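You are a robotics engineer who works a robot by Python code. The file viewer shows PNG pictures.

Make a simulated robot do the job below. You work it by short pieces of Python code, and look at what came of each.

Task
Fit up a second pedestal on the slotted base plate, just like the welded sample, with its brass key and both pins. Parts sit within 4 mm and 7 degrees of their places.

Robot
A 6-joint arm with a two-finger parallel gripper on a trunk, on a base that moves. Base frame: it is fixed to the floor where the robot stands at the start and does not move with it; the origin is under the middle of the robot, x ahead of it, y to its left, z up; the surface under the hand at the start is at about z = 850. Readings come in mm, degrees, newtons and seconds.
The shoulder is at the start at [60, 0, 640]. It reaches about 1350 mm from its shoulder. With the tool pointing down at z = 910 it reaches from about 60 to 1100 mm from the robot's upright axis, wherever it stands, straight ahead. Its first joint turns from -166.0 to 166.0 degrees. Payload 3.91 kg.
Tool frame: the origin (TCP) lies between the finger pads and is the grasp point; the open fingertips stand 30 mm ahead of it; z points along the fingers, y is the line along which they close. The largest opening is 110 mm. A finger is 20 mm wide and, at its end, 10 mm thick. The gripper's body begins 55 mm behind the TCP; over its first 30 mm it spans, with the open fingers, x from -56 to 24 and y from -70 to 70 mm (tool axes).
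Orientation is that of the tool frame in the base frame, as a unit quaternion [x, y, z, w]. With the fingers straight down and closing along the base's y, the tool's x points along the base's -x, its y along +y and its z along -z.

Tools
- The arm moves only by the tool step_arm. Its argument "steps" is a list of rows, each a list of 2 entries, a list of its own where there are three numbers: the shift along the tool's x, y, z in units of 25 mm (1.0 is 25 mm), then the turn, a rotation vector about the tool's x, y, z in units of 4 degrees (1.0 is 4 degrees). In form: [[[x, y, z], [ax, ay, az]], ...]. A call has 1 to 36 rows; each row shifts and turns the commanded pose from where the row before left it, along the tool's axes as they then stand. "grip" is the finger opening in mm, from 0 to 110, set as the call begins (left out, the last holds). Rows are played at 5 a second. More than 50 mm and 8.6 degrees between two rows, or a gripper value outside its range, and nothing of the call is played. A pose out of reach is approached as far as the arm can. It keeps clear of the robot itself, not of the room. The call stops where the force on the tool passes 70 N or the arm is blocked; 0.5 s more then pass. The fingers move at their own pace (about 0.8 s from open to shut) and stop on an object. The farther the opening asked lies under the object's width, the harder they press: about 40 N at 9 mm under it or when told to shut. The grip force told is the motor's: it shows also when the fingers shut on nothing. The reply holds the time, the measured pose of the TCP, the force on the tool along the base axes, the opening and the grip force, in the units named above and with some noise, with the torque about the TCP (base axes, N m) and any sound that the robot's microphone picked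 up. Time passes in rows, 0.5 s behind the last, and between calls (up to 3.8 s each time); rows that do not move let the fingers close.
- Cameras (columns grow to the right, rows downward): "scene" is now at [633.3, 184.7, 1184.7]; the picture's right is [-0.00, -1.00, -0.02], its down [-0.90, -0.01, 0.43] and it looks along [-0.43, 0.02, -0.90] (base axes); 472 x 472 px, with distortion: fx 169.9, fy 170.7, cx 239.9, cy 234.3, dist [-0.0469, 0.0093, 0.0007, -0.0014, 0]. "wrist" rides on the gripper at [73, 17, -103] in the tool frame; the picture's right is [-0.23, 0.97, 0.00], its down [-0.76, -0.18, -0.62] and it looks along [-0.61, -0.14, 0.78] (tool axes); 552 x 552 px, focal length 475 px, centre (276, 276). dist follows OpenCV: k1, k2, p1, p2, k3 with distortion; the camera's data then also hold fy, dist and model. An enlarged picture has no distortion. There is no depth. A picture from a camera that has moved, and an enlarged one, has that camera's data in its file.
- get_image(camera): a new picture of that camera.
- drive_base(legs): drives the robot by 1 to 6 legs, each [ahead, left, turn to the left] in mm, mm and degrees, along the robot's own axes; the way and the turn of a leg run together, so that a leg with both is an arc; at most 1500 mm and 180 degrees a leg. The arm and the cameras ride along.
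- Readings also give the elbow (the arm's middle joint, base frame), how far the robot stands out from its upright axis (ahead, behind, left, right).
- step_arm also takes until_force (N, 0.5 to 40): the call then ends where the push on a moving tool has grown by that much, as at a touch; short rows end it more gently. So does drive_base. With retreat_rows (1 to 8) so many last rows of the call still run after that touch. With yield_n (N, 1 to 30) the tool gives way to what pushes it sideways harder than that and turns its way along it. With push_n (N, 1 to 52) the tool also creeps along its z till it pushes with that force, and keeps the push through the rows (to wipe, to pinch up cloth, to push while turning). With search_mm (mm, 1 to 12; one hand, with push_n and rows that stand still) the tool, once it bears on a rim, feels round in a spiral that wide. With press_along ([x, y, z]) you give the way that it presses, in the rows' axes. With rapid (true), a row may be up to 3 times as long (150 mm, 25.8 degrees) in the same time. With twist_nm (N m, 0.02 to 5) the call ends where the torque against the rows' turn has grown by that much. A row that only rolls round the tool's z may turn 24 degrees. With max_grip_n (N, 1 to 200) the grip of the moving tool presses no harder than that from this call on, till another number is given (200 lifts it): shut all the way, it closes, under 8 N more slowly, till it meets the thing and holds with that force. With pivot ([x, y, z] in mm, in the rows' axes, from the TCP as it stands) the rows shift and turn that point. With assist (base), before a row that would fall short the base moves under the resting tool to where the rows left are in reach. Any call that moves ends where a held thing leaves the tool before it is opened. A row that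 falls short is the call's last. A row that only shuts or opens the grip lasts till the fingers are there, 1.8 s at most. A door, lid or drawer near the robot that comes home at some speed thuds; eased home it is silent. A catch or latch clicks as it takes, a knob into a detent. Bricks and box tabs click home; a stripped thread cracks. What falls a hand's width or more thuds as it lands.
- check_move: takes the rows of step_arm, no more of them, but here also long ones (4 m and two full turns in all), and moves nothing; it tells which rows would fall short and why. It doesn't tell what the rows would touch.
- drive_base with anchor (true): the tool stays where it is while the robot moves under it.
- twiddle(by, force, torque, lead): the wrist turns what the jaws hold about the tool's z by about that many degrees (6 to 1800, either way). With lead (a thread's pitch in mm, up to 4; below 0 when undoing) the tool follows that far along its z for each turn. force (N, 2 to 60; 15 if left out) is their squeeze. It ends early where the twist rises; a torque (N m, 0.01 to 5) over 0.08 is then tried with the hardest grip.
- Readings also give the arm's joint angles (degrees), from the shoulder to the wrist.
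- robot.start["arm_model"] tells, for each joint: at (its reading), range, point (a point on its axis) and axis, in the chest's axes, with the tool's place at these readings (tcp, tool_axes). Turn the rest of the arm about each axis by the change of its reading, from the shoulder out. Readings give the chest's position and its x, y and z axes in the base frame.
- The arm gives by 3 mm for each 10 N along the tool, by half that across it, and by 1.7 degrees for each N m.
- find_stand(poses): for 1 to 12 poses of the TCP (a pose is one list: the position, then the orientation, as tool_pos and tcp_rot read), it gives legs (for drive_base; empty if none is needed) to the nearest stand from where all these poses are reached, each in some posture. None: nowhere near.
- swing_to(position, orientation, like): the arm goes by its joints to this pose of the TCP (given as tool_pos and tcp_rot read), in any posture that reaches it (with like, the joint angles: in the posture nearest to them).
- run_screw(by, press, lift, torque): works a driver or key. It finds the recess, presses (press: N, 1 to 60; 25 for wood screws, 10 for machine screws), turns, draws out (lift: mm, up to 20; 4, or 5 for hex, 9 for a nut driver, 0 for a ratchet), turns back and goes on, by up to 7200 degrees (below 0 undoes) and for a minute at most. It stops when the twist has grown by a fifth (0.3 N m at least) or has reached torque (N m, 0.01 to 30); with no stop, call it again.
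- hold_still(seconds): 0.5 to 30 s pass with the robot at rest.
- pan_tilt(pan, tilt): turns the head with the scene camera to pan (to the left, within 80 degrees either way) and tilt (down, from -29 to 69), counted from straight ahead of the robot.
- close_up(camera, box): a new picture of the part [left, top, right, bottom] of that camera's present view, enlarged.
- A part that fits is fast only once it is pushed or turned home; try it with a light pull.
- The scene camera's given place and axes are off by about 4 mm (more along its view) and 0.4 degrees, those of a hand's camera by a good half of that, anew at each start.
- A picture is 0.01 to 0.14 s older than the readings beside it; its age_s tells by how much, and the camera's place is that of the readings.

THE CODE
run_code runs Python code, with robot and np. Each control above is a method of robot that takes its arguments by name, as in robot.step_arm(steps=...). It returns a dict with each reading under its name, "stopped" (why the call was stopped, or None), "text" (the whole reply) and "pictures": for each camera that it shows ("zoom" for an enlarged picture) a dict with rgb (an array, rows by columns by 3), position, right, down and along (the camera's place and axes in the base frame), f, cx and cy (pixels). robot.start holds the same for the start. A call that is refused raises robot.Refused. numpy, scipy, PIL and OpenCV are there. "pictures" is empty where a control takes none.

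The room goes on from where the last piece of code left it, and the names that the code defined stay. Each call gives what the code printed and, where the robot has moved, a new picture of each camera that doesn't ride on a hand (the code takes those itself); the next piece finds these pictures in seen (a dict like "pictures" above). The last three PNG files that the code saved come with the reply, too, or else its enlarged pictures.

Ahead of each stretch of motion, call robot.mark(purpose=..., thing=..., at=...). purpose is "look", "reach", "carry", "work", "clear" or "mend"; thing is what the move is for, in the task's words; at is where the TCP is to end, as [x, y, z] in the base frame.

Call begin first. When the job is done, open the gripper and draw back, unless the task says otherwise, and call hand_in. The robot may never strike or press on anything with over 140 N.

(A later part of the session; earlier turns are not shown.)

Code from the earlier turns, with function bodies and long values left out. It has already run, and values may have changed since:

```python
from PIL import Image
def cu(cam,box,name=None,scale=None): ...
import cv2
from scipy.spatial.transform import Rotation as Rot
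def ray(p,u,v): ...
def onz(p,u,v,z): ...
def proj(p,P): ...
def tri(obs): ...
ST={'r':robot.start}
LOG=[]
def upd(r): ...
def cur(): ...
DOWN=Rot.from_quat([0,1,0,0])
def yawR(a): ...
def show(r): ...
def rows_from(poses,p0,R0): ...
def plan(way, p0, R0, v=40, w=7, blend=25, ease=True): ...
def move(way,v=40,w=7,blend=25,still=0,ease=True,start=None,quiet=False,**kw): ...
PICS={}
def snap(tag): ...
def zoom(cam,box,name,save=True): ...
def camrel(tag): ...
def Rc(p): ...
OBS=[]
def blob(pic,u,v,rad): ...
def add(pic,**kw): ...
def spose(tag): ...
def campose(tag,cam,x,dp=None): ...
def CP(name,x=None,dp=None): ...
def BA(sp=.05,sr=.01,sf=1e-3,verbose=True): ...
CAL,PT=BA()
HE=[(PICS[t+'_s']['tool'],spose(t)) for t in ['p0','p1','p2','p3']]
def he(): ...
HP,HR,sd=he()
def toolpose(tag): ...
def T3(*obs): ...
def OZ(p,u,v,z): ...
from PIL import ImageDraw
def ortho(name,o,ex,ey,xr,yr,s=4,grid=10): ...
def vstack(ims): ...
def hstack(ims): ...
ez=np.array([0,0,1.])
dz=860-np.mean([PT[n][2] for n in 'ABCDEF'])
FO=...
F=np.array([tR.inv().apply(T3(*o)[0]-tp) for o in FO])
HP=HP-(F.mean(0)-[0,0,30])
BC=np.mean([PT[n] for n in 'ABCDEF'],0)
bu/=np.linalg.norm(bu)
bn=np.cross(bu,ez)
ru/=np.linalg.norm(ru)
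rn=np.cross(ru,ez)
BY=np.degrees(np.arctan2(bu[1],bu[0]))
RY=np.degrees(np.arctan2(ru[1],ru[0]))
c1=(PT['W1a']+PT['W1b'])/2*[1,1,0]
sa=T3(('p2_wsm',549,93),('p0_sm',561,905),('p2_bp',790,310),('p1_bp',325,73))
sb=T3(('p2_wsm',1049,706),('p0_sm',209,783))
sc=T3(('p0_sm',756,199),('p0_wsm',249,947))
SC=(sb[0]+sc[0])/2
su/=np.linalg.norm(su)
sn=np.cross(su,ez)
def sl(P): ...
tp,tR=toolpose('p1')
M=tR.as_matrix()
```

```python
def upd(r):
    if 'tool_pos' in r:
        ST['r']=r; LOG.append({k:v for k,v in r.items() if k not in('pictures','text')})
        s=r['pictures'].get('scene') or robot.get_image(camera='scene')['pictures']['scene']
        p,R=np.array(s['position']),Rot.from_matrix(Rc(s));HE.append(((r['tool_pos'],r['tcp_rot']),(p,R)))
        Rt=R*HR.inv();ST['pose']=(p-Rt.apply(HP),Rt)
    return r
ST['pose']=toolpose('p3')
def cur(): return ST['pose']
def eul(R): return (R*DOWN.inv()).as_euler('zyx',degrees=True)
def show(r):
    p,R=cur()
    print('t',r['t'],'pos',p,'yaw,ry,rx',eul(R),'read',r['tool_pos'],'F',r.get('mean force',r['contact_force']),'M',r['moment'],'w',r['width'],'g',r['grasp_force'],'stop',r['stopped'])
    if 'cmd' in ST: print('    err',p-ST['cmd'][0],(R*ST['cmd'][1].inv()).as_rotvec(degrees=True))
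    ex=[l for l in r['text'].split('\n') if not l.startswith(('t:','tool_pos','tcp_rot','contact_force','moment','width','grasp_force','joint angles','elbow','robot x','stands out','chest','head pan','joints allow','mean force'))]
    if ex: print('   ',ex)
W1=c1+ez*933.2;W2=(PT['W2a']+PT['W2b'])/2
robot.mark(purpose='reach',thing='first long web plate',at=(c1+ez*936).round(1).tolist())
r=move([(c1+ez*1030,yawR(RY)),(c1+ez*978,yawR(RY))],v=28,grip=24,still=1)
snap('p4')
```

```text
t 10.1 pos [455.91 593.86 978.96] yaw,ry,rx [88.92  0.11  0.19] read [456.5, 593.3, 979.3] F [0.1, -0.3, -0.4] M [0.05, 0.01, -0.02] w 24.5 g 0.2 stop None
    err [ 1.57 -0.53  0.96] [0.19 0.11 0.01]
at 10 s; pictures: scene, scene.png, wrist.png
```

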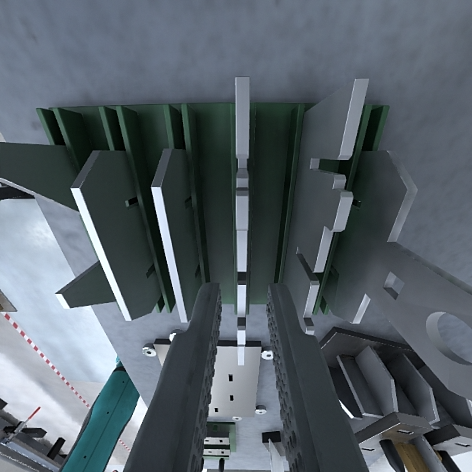

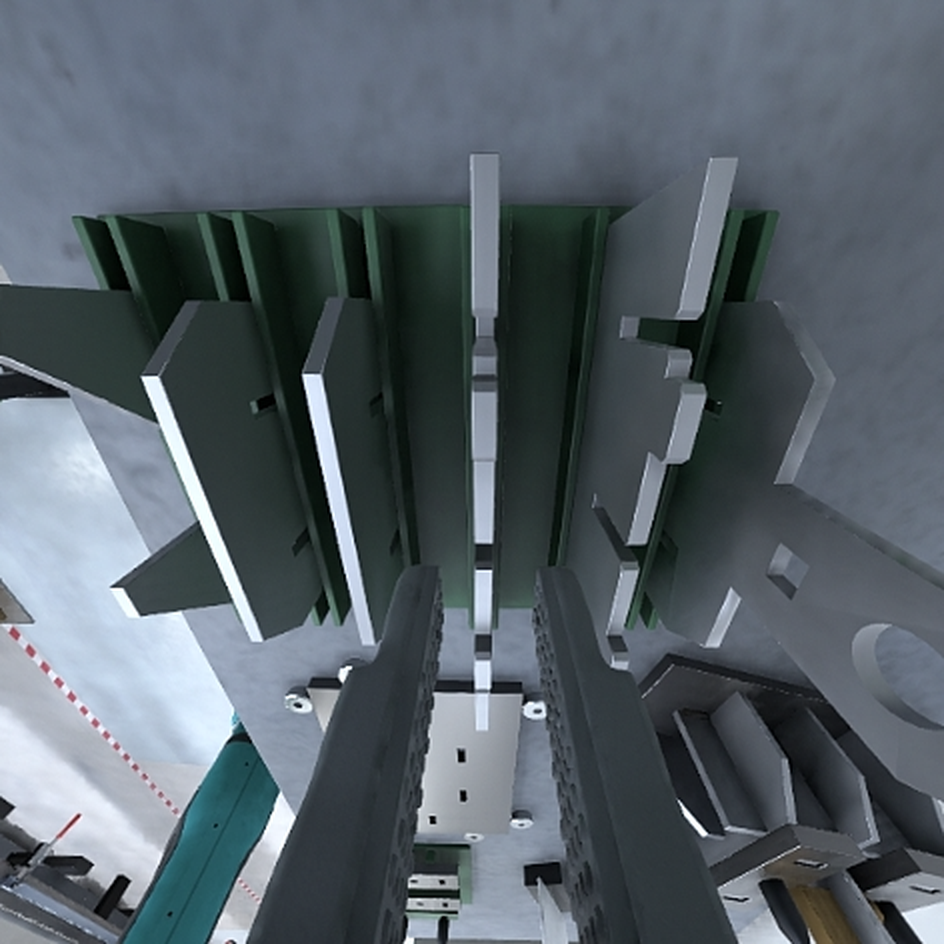

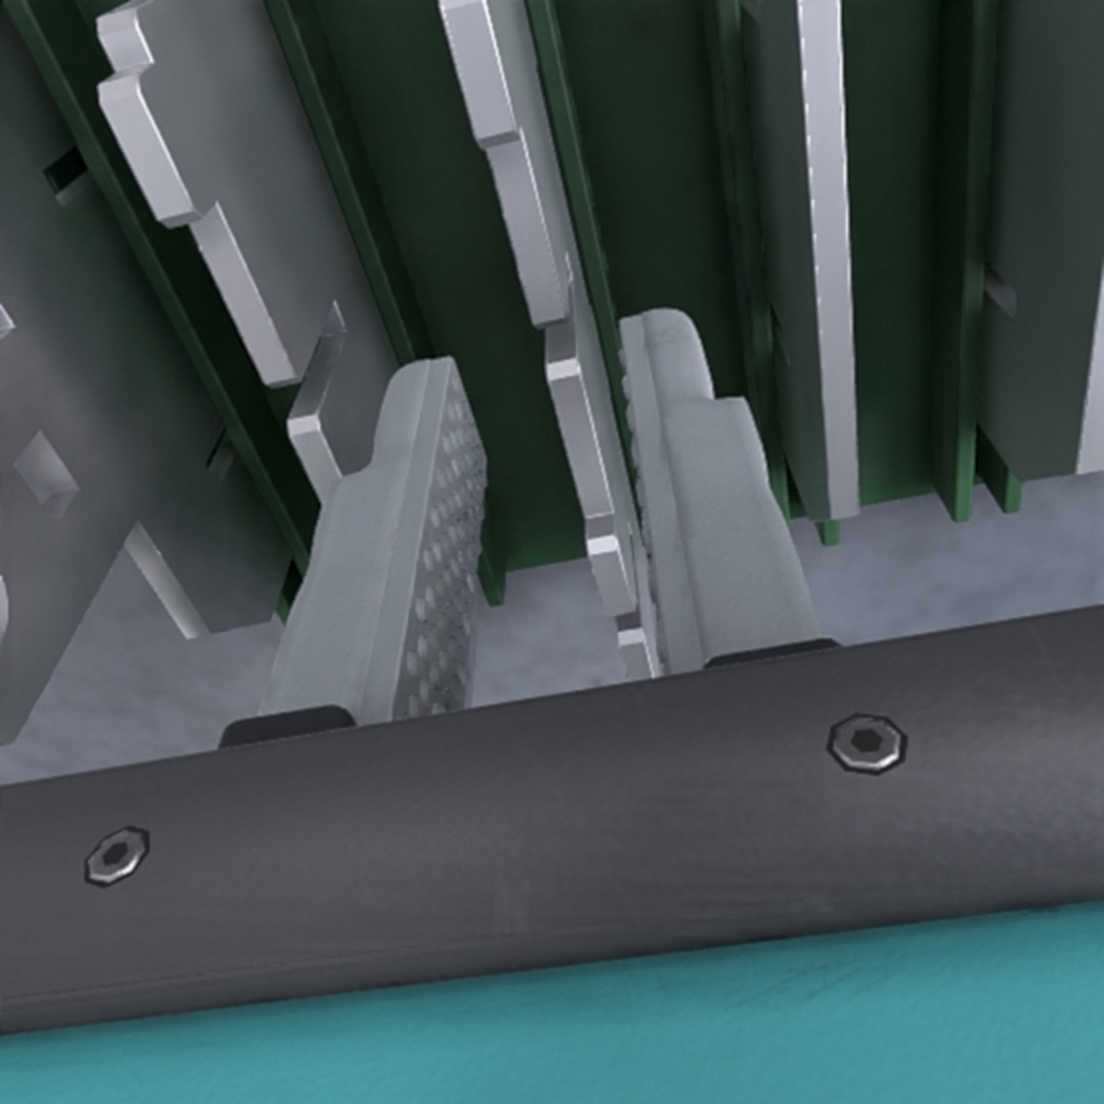

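```python
def sym(h): return h+[(-x,z) for x,z in h[::-1]]
WEB=sym([(3.7,35),(3.7,68),(5.7,70),(36,70),(36,77),(38,79),(55,79),(57,77),(57,70),(60.3,70),(62.3,68),(62.3,35),(69.7,35),(69.7,68),(71.7,70),(100,70),(100,0),(52,0),(52,-7),(50,-9),(30,-9),(28,-7),(28,0)])
RIB=sym([(55,70),(75,45),(75,0),(40.7,0),(38.7,2),(38.7,35.5),(31.3,35.5),(31.3,2),(29.3,0)])
TALL=sym([(11,139),(22,128),(22,70)]+RIB[:9])
GUS=[(0,0),(0,63),(-16,63),(-56,17),(-56,0),(-40,0),(-40,-7),(-38,-9),(-22,-9),(-20,-7),(-20,0)]
def prism(out,o,u,up=ez,t=6):
    n=np.cross(u,up);A=[np.array(o)+x*np.array(u)+z*np.array(up) for x,z in out];L=[]
    for i in range(len(A)):
        j=(i+1)%len(A);L+=[(A[i]+n*t/2,A[j]+n*t/2),(A[i]-n*t/2,A[j]-n*t/2),(A[i]-n*t/2,A[i]+n*t/2)]
    return L
def overlay(name,Ls,out=None,s=2):
    q=CP(name);im=np.array(Image.fromarray(q['rgb']).resize((q['rgb'].shape[1]*s,)*2,Image.LANCZOS));o=im.copy()
    for L,col in zip(Ls,[(255,0,0),(0,255,255),(255,255,0),(255,0,255)]*4):
        for a,b in L:
            P=np.linspace(a,b,12);P=P[(P-q['position'])@q['along']>8]
            if len(P)<2: continue
            uv=proj(q,P)*s-.5
            if np.abs(uv).max()<1e5: cv2.polylines(o,[np.round(uv*16).astype(np.int32)],False,col,1,cv2.LINE_AA,4)
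    Image.fromarray((o*.6+im*.4).astype(np.uint8)).save(out or name+'.png')
Z0r=854.3
RK=dict(W1=c1+ez*863.2,W2=c1+rn*48.2+ez*863.2,R2=c1+rn*-47.8+ru*-.3+ez*Z0r,R1=c1+rn*-95.9+ru*-.3+ez*Z0r,T=c1+rn*96.3+ru*0+ez*Z0r,G1=c1+rn*-143.9+ru*-25.5+ez*863.3,G2=c1+rn*-143.6+ru*79.4+ez*863.3)
SH=dict(W=WEB,R=RIB,T=TALL,G=GUS)
Ls=[prism(SH[n[0]],o,ru) for n,o in RK.items()]
zoom('scene',[215,65,395,245],'p4_a');zoom('scene',[40,135,240,335],'p4_b');zoom('scene',[330,330,472,472],'p4_sm',False)
overlay('p4_a',Ls[:2]);overlay('p4_b',[Ls[2],Ls[3],Ls[5]]);overlay('p4_w',Ls[:5])
```

```text
at 10 s; pictures: p4_a.png, p4_b.png, p4_w.png
```

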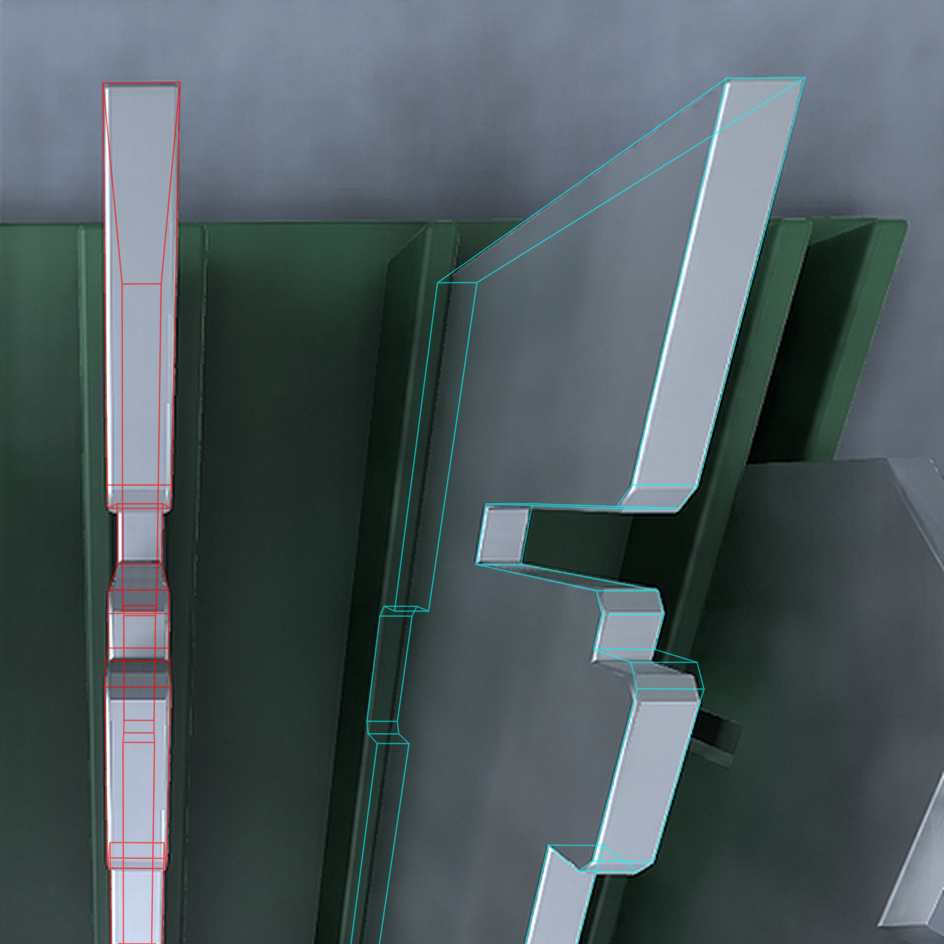

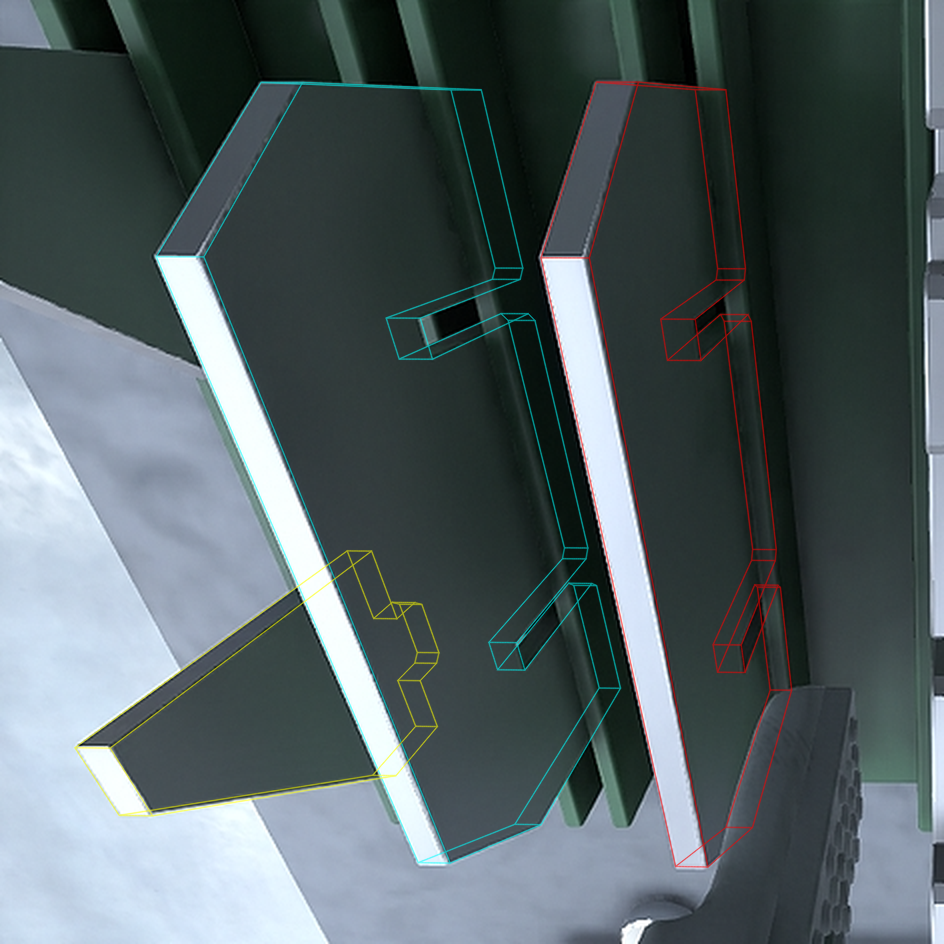

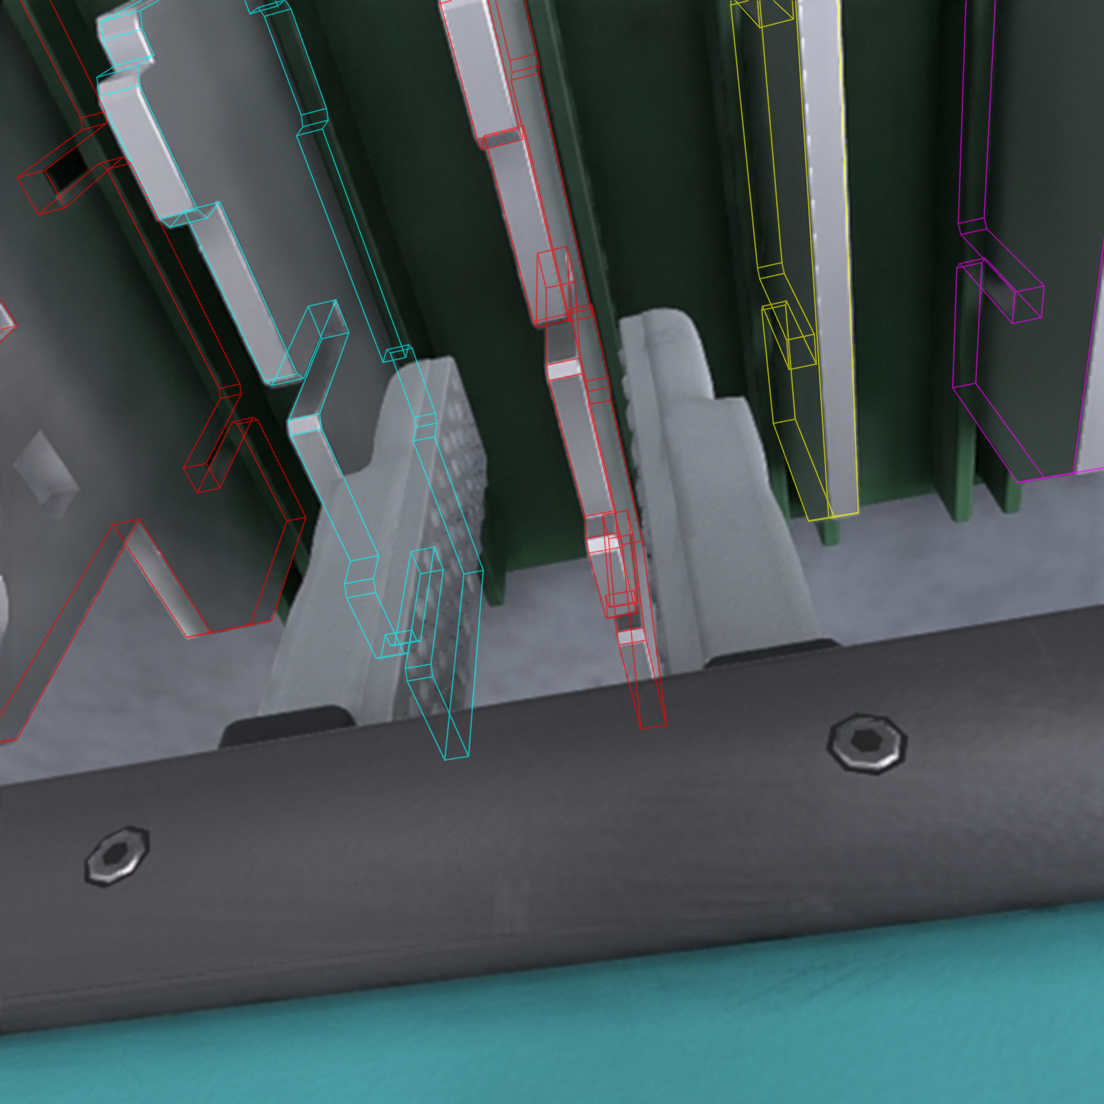

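```python
WEB=sym([(3.6,35),(3.6,68),(5.6,70),(36,70),(36,77),(38,79),(54,79),(56,77),(56,70),(60.4,70),(62.4,68),(62.4,35),(69.6,35),(69.6,68),(71.6,70),(100,70),(100,0),(52,0),(52,-7),(50,-9),(30,-9),(28,-7),(28,0)])
for n in ['W1','W2']: RK[n]=RK[n]-ru*.2
def grip(w,n=1,**kw):
    r=upd(robot.step_arm(steps=[[[0,0,0],[0,0,0]]]*n,grip=w,**kw));show(r);return r
r=move([(RK['W1']+ez*75,yawR(RY))],v=20)
e=cur()[0]-ST['cmd'][0]
if np.linalg.norm(e[:2])<1.2: r=grip(0)
snap('p5');overlay('p5_w',[prism(WEB,RK['W1'],ru)],'wrist.png');overlay('p5_s',[prism(WEB,RK['W1'],ru)],'scene.png')
```

```text
t 11.3 pos [453.19 593.55 937.87] yaw,ry,rx [88.91  0.12  0.18] read [454.8, 593.0, 938.5] F [0.2, -0.3, 0.2] M [0.02, -0.04, 0.01] w 24.5 g 0.1 stop None
    err [-1.14 -0.63 -0.33] [0.18 0.12 0.  ]
at 11 s; pictures: scene, wrist.png, scene.png
```

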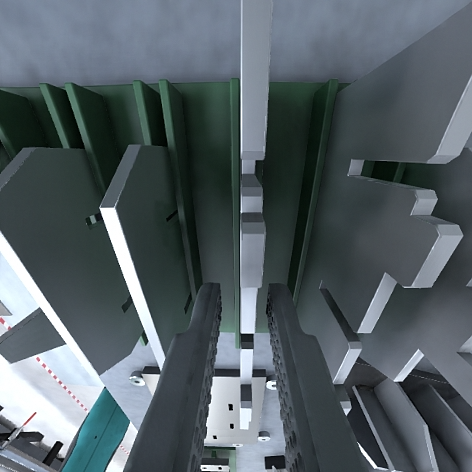

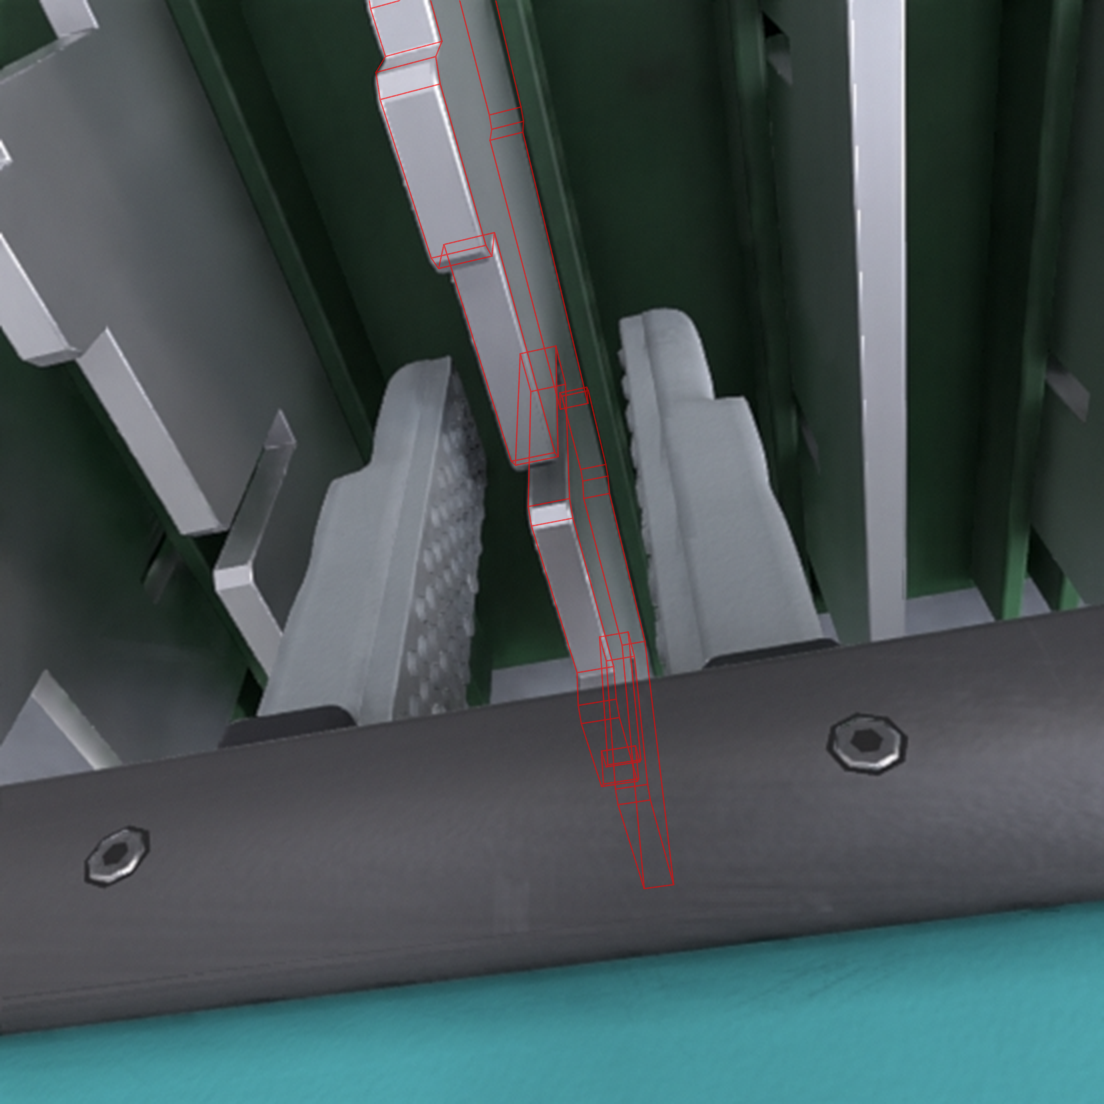

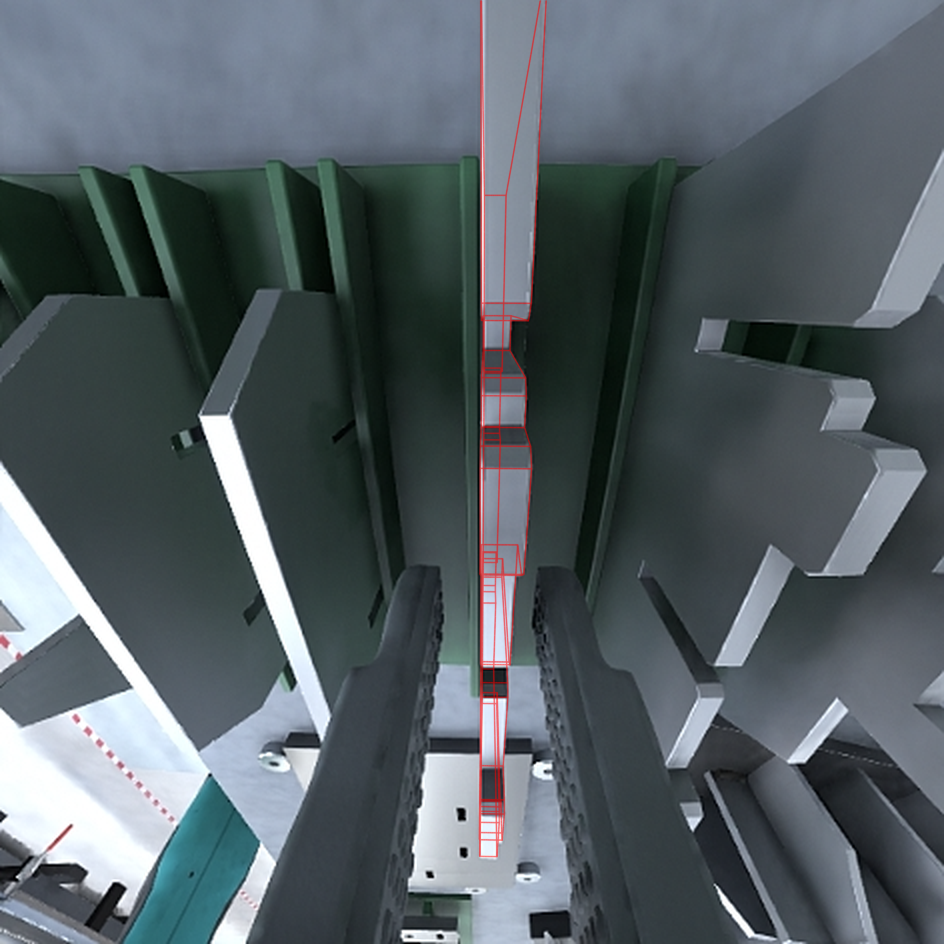

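```python
r=move([(RK['W1']+ez*75,yawR(RY))],still=4,grip=0)
snap('p6');overlay('p6_w',[prism(WEB,RK['W1'],ru)],'wrist.png');overlay('p6_s',[prism(WEB,RK['W1'],ru)],'scene.png')
for l in LOG: print(l['joint angles'],l['chest position'],l['chest axes'][2])
```

```text
t 12.3 pos [454.12 594.53 938.21] yaw,ry,rx [88.91  0.07  0.14] read [456.0, 594.0, 938.5] F [0.03, -1.55, 0.36] M [0.06, -0.02, 0.02] w 5.9 g 40.2 stop None
    err [-0.21  0.34  0.01] [0.14 0.07 0.  ]
[0.2, -22.2, 0.0, 104.3, 0.0, 97.8, -0.2] [60.3, 0.1, 639.2] [0.001, 0.0, 1.0]
[-36.6, -13.6, 0.0, 101.6, -0.3, 91.9, -13.2] [60.8, 0.5, 639.2] [0.0017, 0.0006, 1.0]
[-54.4, 6.6, 0.0, 79.3, -0.1, 93.9, -30.8] [60.4, 1.2, 639.0] [0.0025, 0.0022, 1.0]
[-56.2, 11.2, 0.0, 86.3, 0.2, 82.2, -32.7] [60.5, 1.4, 639.0] [0.0026, 0.0025, 1.0]
[-56.4, 11.4, 0.0, 90.4, 0.2, 77.9, -32.5] [60.5, 1.4, 639.0] [0.0026, 0.0025, 1.0]
[-56.4, 11.5, 0.0, 90.2, 0.1, 78.0, -32.5] [60.5, 1.4, 639.0] [0.0027, 0.0025, 1.0]
at 12 s; pictures: scene, wrist.png, scene.png
```

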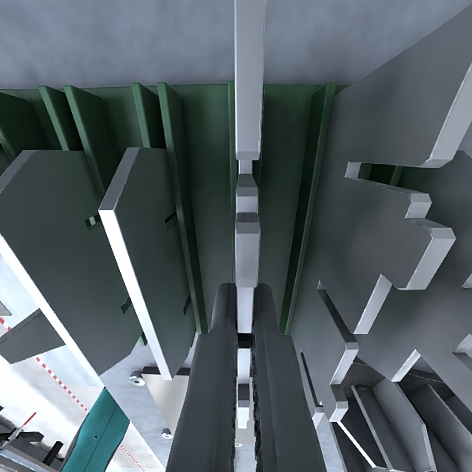

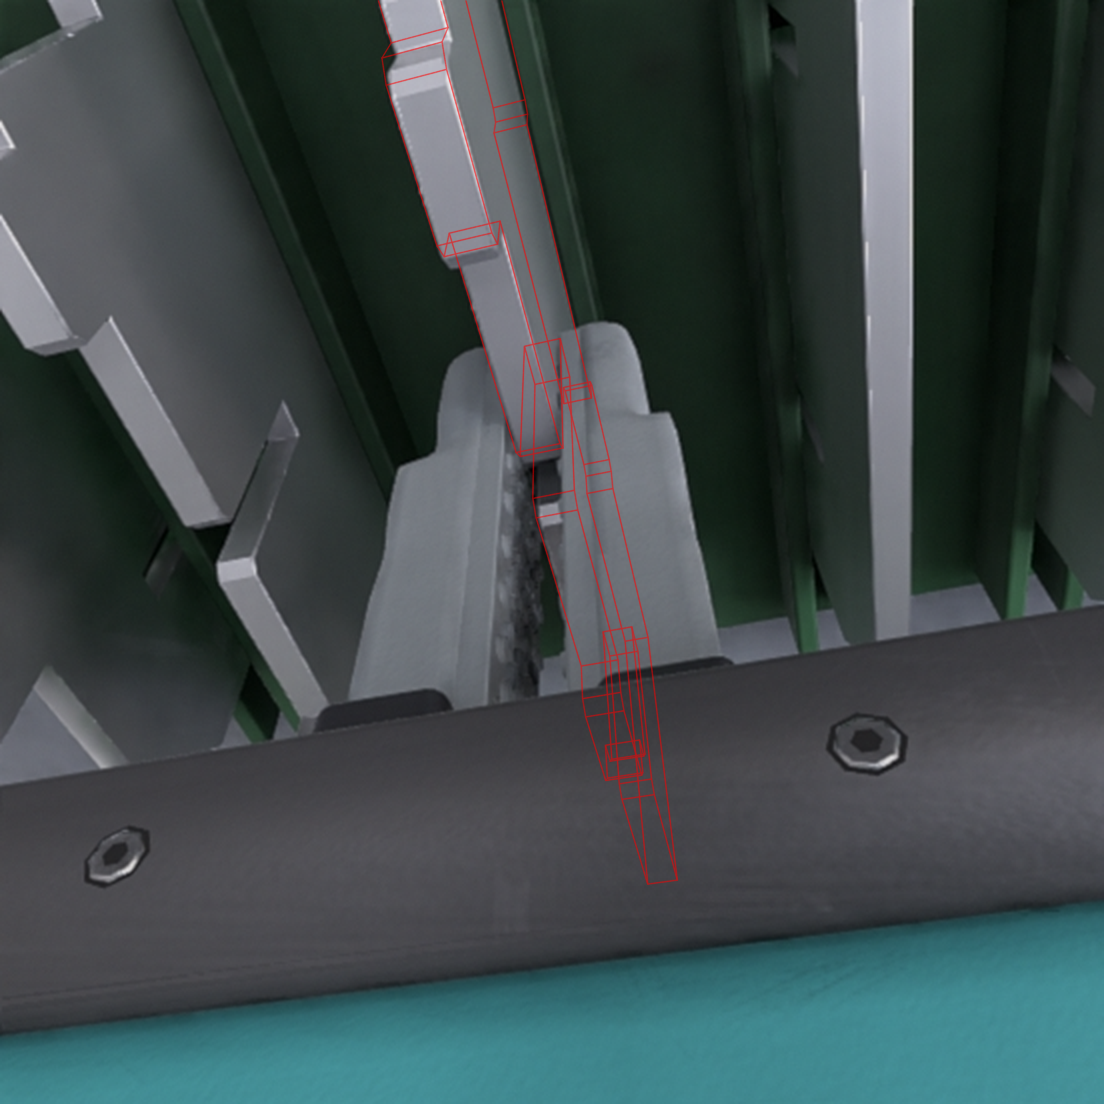

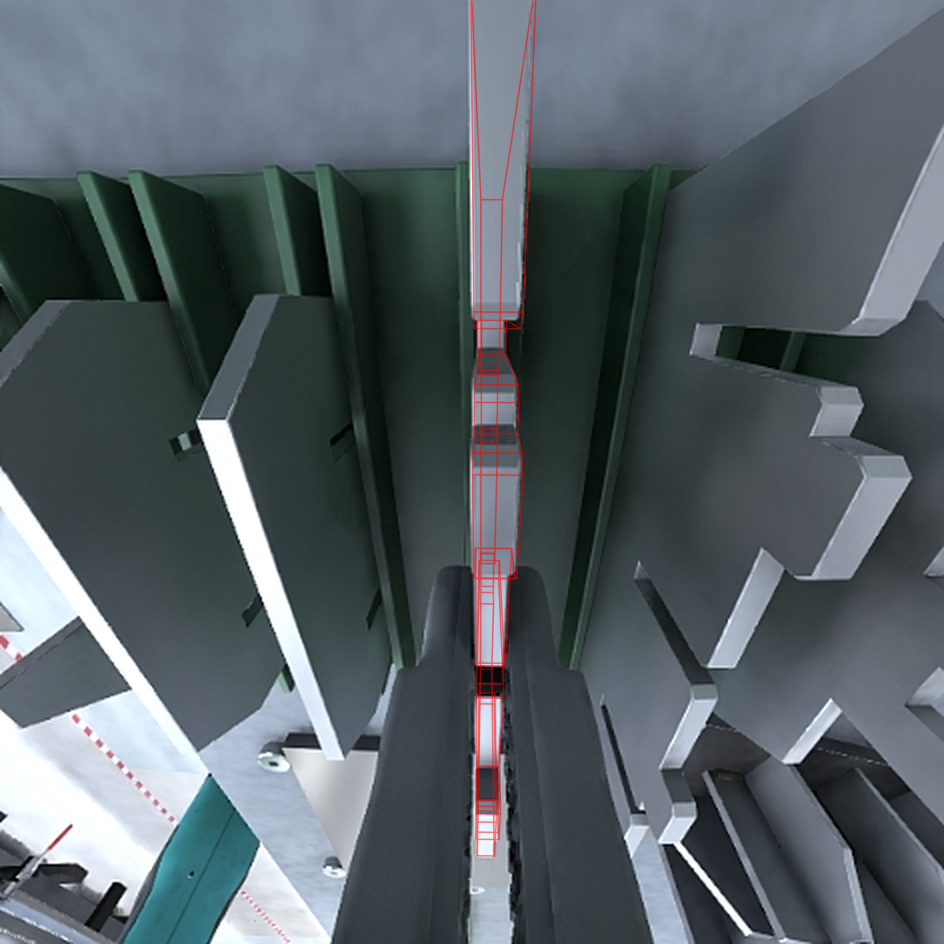

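```python
def frame(u,up=ez): return Rot.from_matrix(np.array([u,np.cross(up,u),up]).T)   # part axes: x along, z up
def inhand(o,Rp,tool=None):
    p,R=tool or cur();return R.inv().apply(o-p),R.inv()*Rp
def partpose(h,tool=None):
    p,R=tool or cur();return p+R.apply(h[0]),R*h[1]
def toolfor(h,o,Rp):
    R=Rp*h[1].inv();return o-R.apply(h[0]),R
H=inhand(RK['W1']+ru*.9,frame(ru));print(H[0])
TG=dict(W1=(BC-35*bn,frame(bu)),W2=(BC+35*bn,frame(bu)))
p,R=toolfor(H,*TG['W1']);p0,R0=cur()
robot.mark(purpose='carry',thing='first long web plate',at=p.round(1).tolist())
r=move([(p0+ez*95,R0),(p+ez*80,R),(p+ez*16,R)],v=38,blend=45,still=2)
snap('p7');o,Rp=partpose(H);L=prism(WEB,o,Rp.apply([1,0,0]),Rp.apply([0,0,1]));overlay('p7_w',[L],'wrist.png');overlay('p7_s',[L],'scene.png')
```

```text
[-0.38 -0.3  75.01]
t 15.8 pos [356.61 267.56 953.23] yaw,ry,rx [88.91 -0.07 -0.12] read [356.2, 265.9, 952.6] F [0.37, 0.34, -7.58] M [0.0, -0.02, 0.03] w 5.9 g 40.3 stop None
    err [-2.48  2.06  2.2 ] [-0.27 -0.14 -0.03]
at 16 s; pictures: scene, wrist.png, scene.png
```

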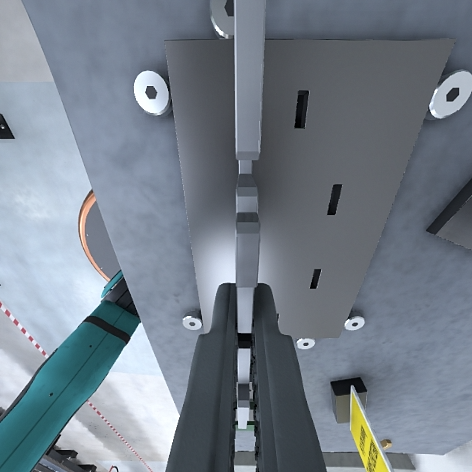

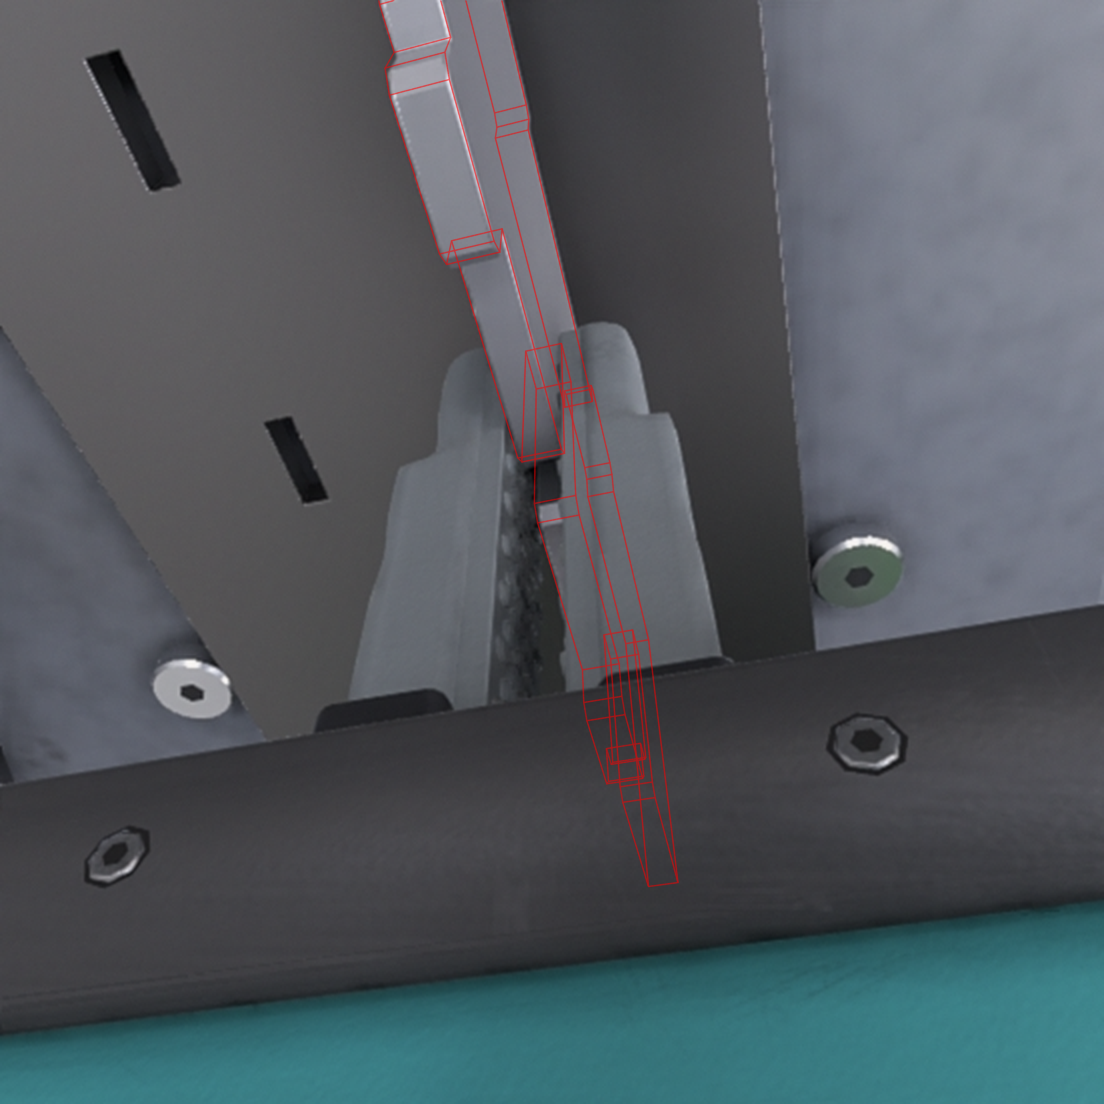

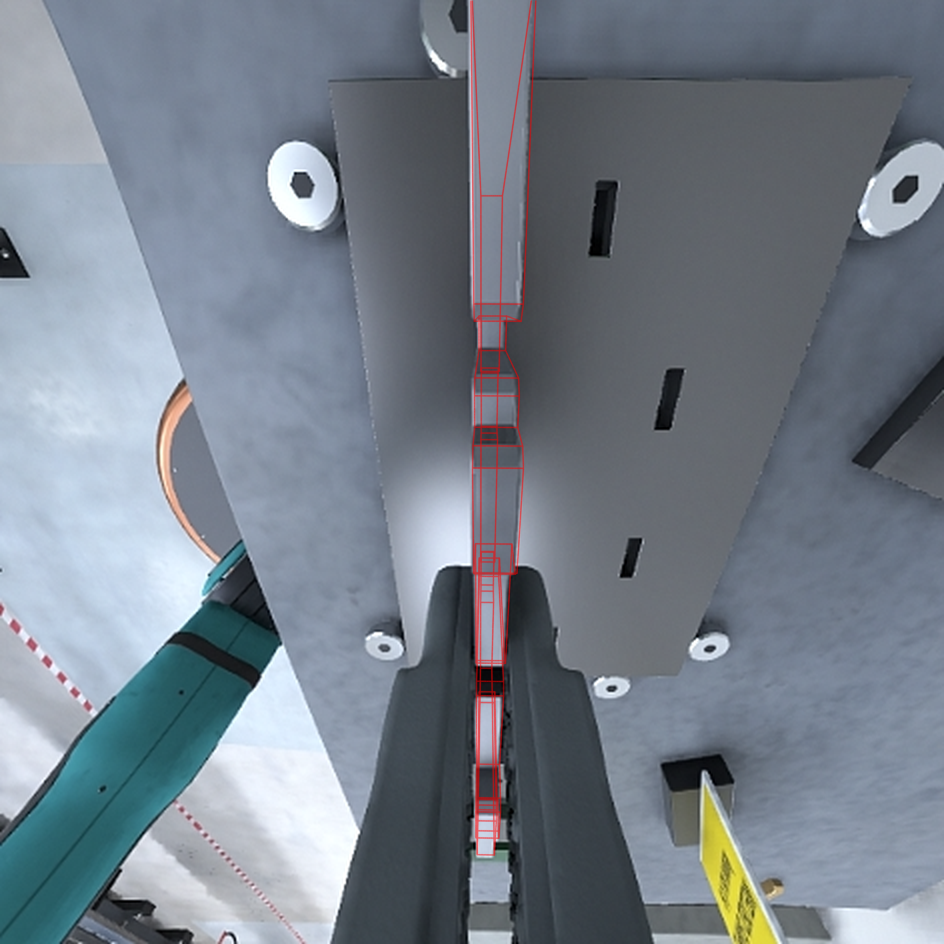

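```python
def rd(t): a,q=PICS[t+'_s']['tool'];return np.array(a),Rot.from_quat(q)
seq=[(rd('p0'),(np.array([420,0,1120.]),DOWN),'p1'),(rd('p1'),(np.array([425,270,1085.]),yawR(50)),'p2'),(rd('p2'),(np.array([445,535,1100.]),yawR(85)),'p3'),
(toolpose('p3'),(c1+ez*978,yawR(RY)),'p4'),(toolpose('p4'),(RK['W1']+ez*75,yawR(RY)),'p5'),(toolpose('p5'),(RK['W1']+ez*75,yawR(RY)),'p6'),(toolpose('p6'),ST['cmd'],'p7')]
cp,cR=toolpose('p0')[0],DOWN
for (a,Ra),(b,Rb),t in seq:
    cp=cp+cR.apply(Ra.inv().apply(b-a));cR=cR*Ra.inv()*Rb;p,R=toolpose(t)
    print(t,cp,eul(cR),'act-cmd',p-cp,(R*cR.inv()).as_rotvec(degrees=True),'read-act',R.inv().apply(rd(t)[0]-p))
ST['aim']=(cp,cR)
def rect(c,u,a,b,up=ez):
    n=np.cross(u,up);P=[c+u*i*a/2+n*j*b/2 for i,j in[(1,1),(1,-1),(-1,-1),(-1,1)]];return [(P[i],P[(i+1)%4]) for i in range(4)]
def slots(): return sum([rect(BC+bu*i*40+bn*j*35,bu,25.4,7.3) for i in(1,-1) for j in(1,-1)],[])+rect(BC+bu*99.8,bu,21.2,7.3)+rect(BC-bu*99.8,bu,21.2,7.3)
zoom('scene',[230,80,370,220],'p7_a');zoom('wrist',[30,0,310,280],'p7_b');zoom('scene',[200,320,320,440],'p7_c')
for n in 'abc': overlay('p7_'+n,[L,slots()])
```

```text
p1 [ 419.28    1.04 1119.57] [ 0.  0. -0.] act-cmd [-2.83 -1.2   1.55] [0.01 0.12 0.01] read-act [-0.05 -0.74  0.93]
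p2 [ 427.86  271.94 1084.39] [50.   -0.11 -0.  ] act-cmd [-3.47 -1.62  1.37] [-0.31 -0.02 -0.14] read-act [ 0.68 -1.24  0.67]
p3 [ 447.03  537.92 1100.72] [85.2   0.03  0.31] act-cmd [-2.76 -0.2   0.85] [-0.31 -0.14  0.1 ] read-act [ 0.49 -1.68 -0.53]
p4 [456.88 595.24 977.44] [88.81  0.14  0.31] act-cmd [-0.97 -1.38  1.52] [-0.12 -0.03  0.11] read-act [ 0.54 -0.6  -0.34]
p5 [455.28 595.66 936.68] [88.8   0.03  0.12] act-cmd [-2.09 -2.11  1.19] [0.06 0.08 0.11] read-act [ 0.52 -1.61 -0.64]
p6 [456.42 596.3  937.01] [88.8  -0.08 -0.06] act-cmd [-2.29 -1.77  1.2 ] [0.2  0.15 0.11] read-act [ 0.49 -1.89 -0.29]
p7 [360.69 267.5  950.73] [88.82 -0.08 -0.06] act-cmd [-4.08  0.06  2.5 ] [-0.07  0.01  0.09] read-act [1.66 0.38 0.63]
at 16 s; pictures: p7_a.png, p7_b.png, p7_c.png
```

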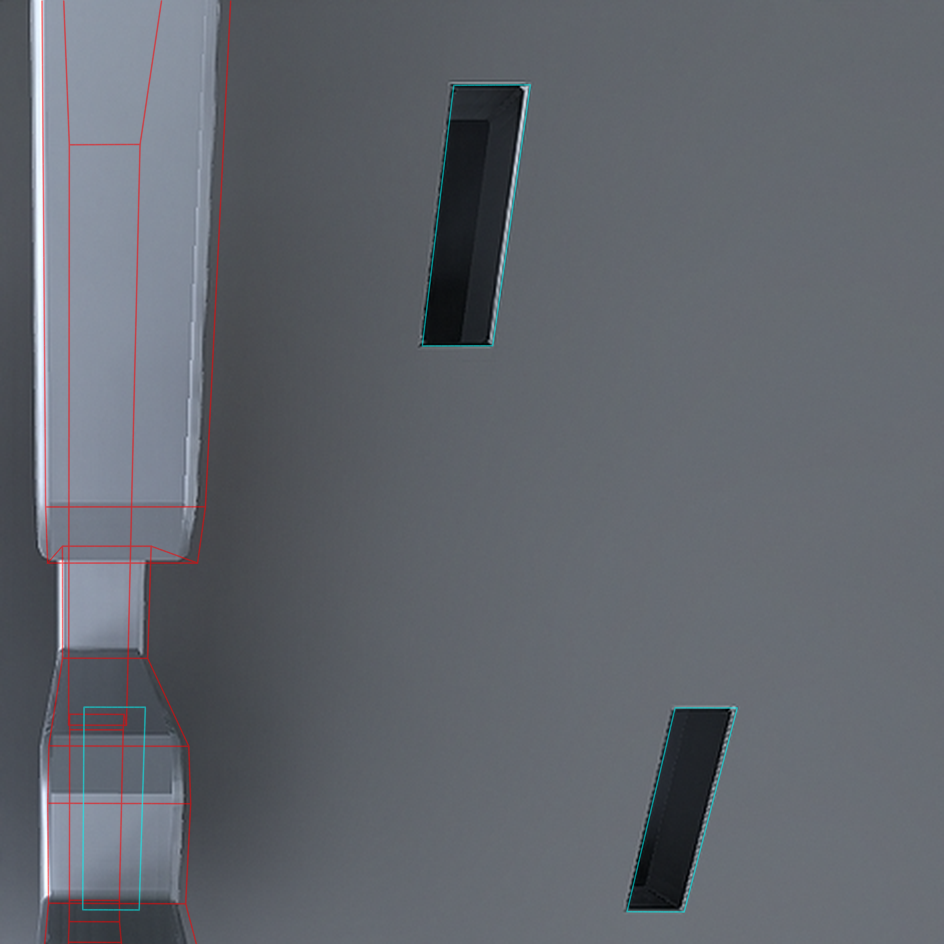

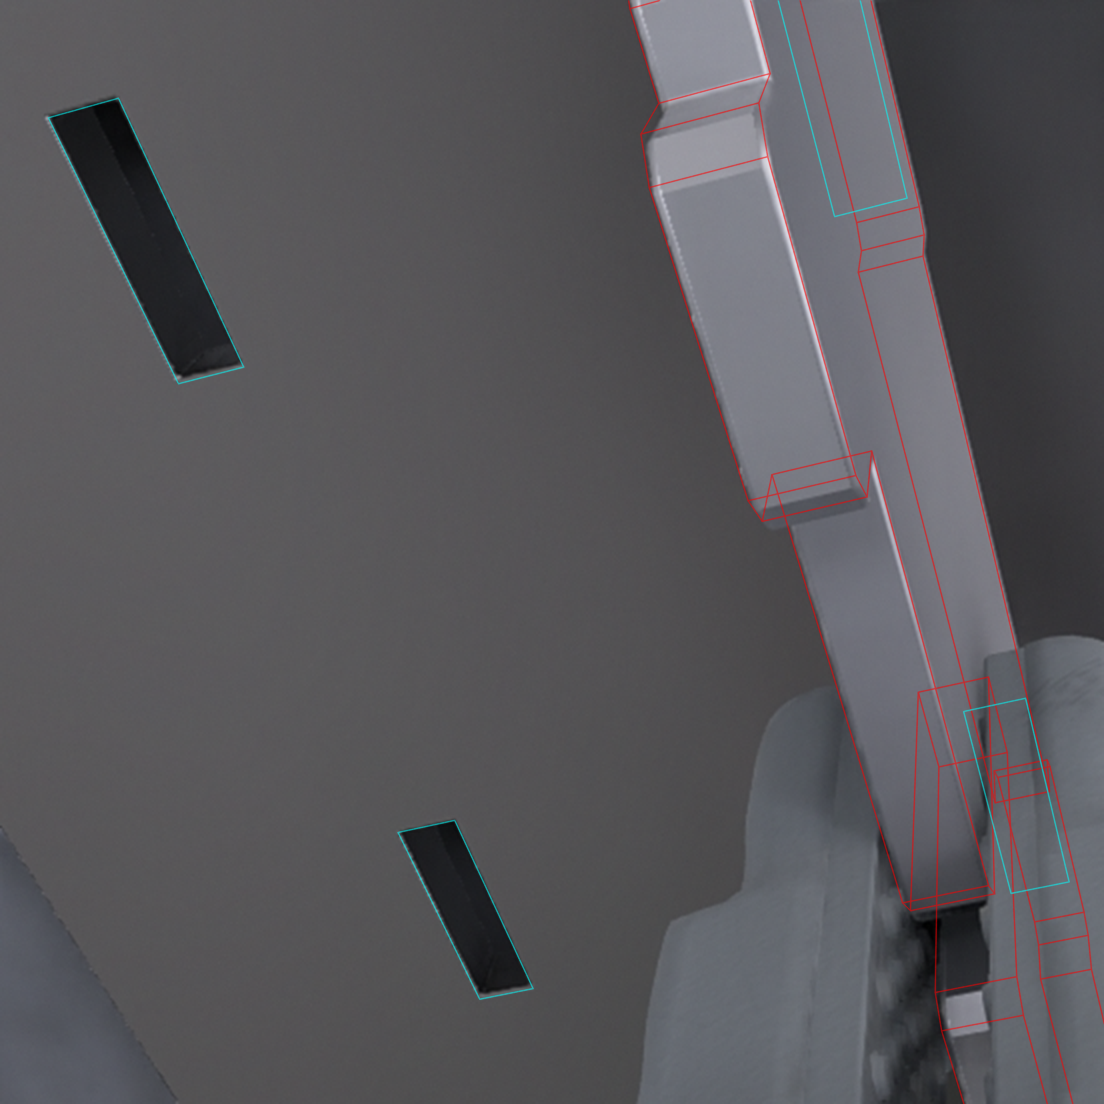

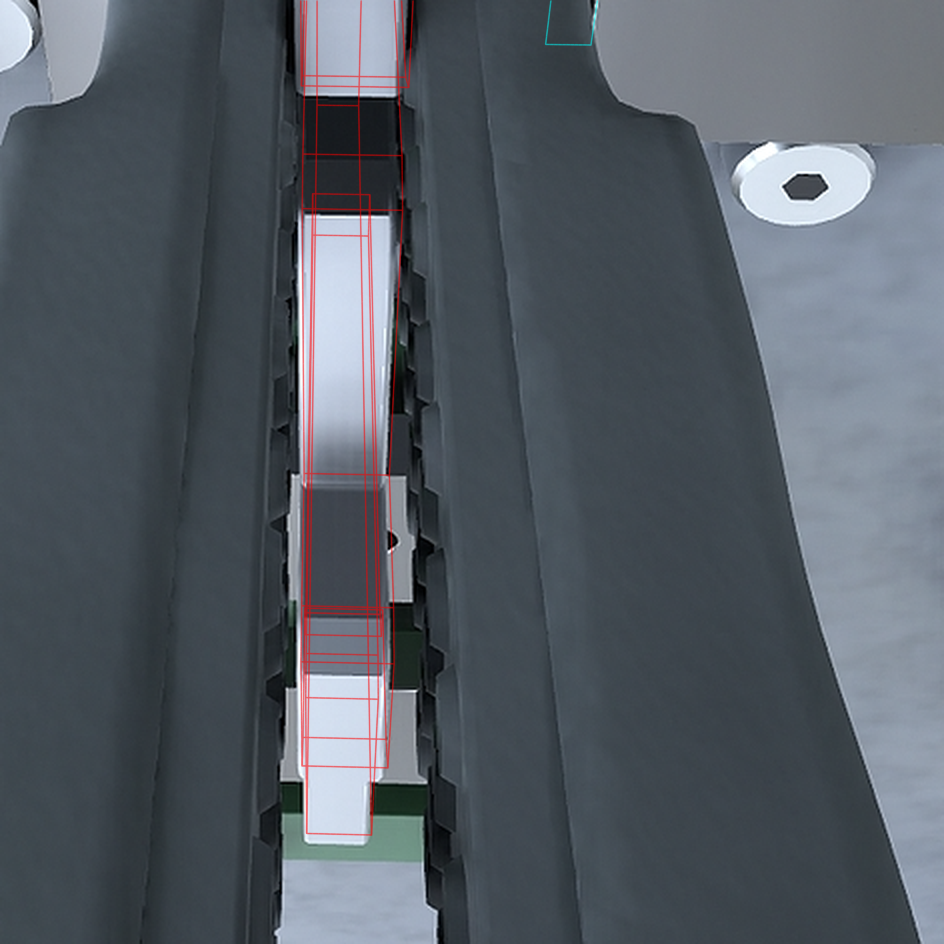

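```python
ST['aimR']=cR
BIAS=Rot.from_euler('z',-.1,degrees=True)
def move(way,v=40,w=7,blend=25,still=0,ease=True,quiet=False,pre=0,**kw):
    p0,R0=cur()[0],ST['aimR']
    poses=plan([(a,BIAS*b) for a,b in way],p0,R0,v,w,blend,ease)
    Zr=[[[0,0,0],[0,0,0]]]
    rows=Zr*pre+rows_from(poses,p0,R0)+Zr*still
    assert len(rows)<=36,len(rows)
    r=upd(robot.step_arm(steps=rows,**kw))
    ST['cmd']=(np.array(way[-1][0],float),way[-1][1]);ST['aimR']=poses[-1][1]
    if not quiet: show(r)
    return r
def perr(n,h=None):
    o,Rp=partpose(h or H);t,Rt=TG[n];e=Rt.inv().apply(o-t);print('    part off (along,across,up)',e,(Rt.inv()*Rp).as_rotvec(degrees=True));return e
H=(np.array([-.7,-.05,75.]),yawR(RY).inv()*frame(ru))
p,R=toolfor(H,*TG['W1'])
r=move([(p+ez*12.5,R)],v=8);e=perr('W1')
if abs(e[1])<.45 and abs(e[0])<1:
    r=move([(p-ez*.7,R)],v=2.2,ease=False,until_force=8,still=2);perr('W1')
```

```text
t 16.8 pos [360.58 263.96 947.12] yaw,ry,rx [88.9  -0.04 -0.12] read [361.6, 263.9, 946.9] F [0.5, -0.5, -7.2] M [0.01, 0.01, -0.01] w 5.9 g 40.0 stop None
    err [ 1.33 -1.4  -0.4 ] [-0.12 -0.04 -0.03]
    part off (along,across,up) [-1.53 -1.42 12.1 ] [-0.04  0.12 -0.03]
at 17 s; pictures: scene
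```

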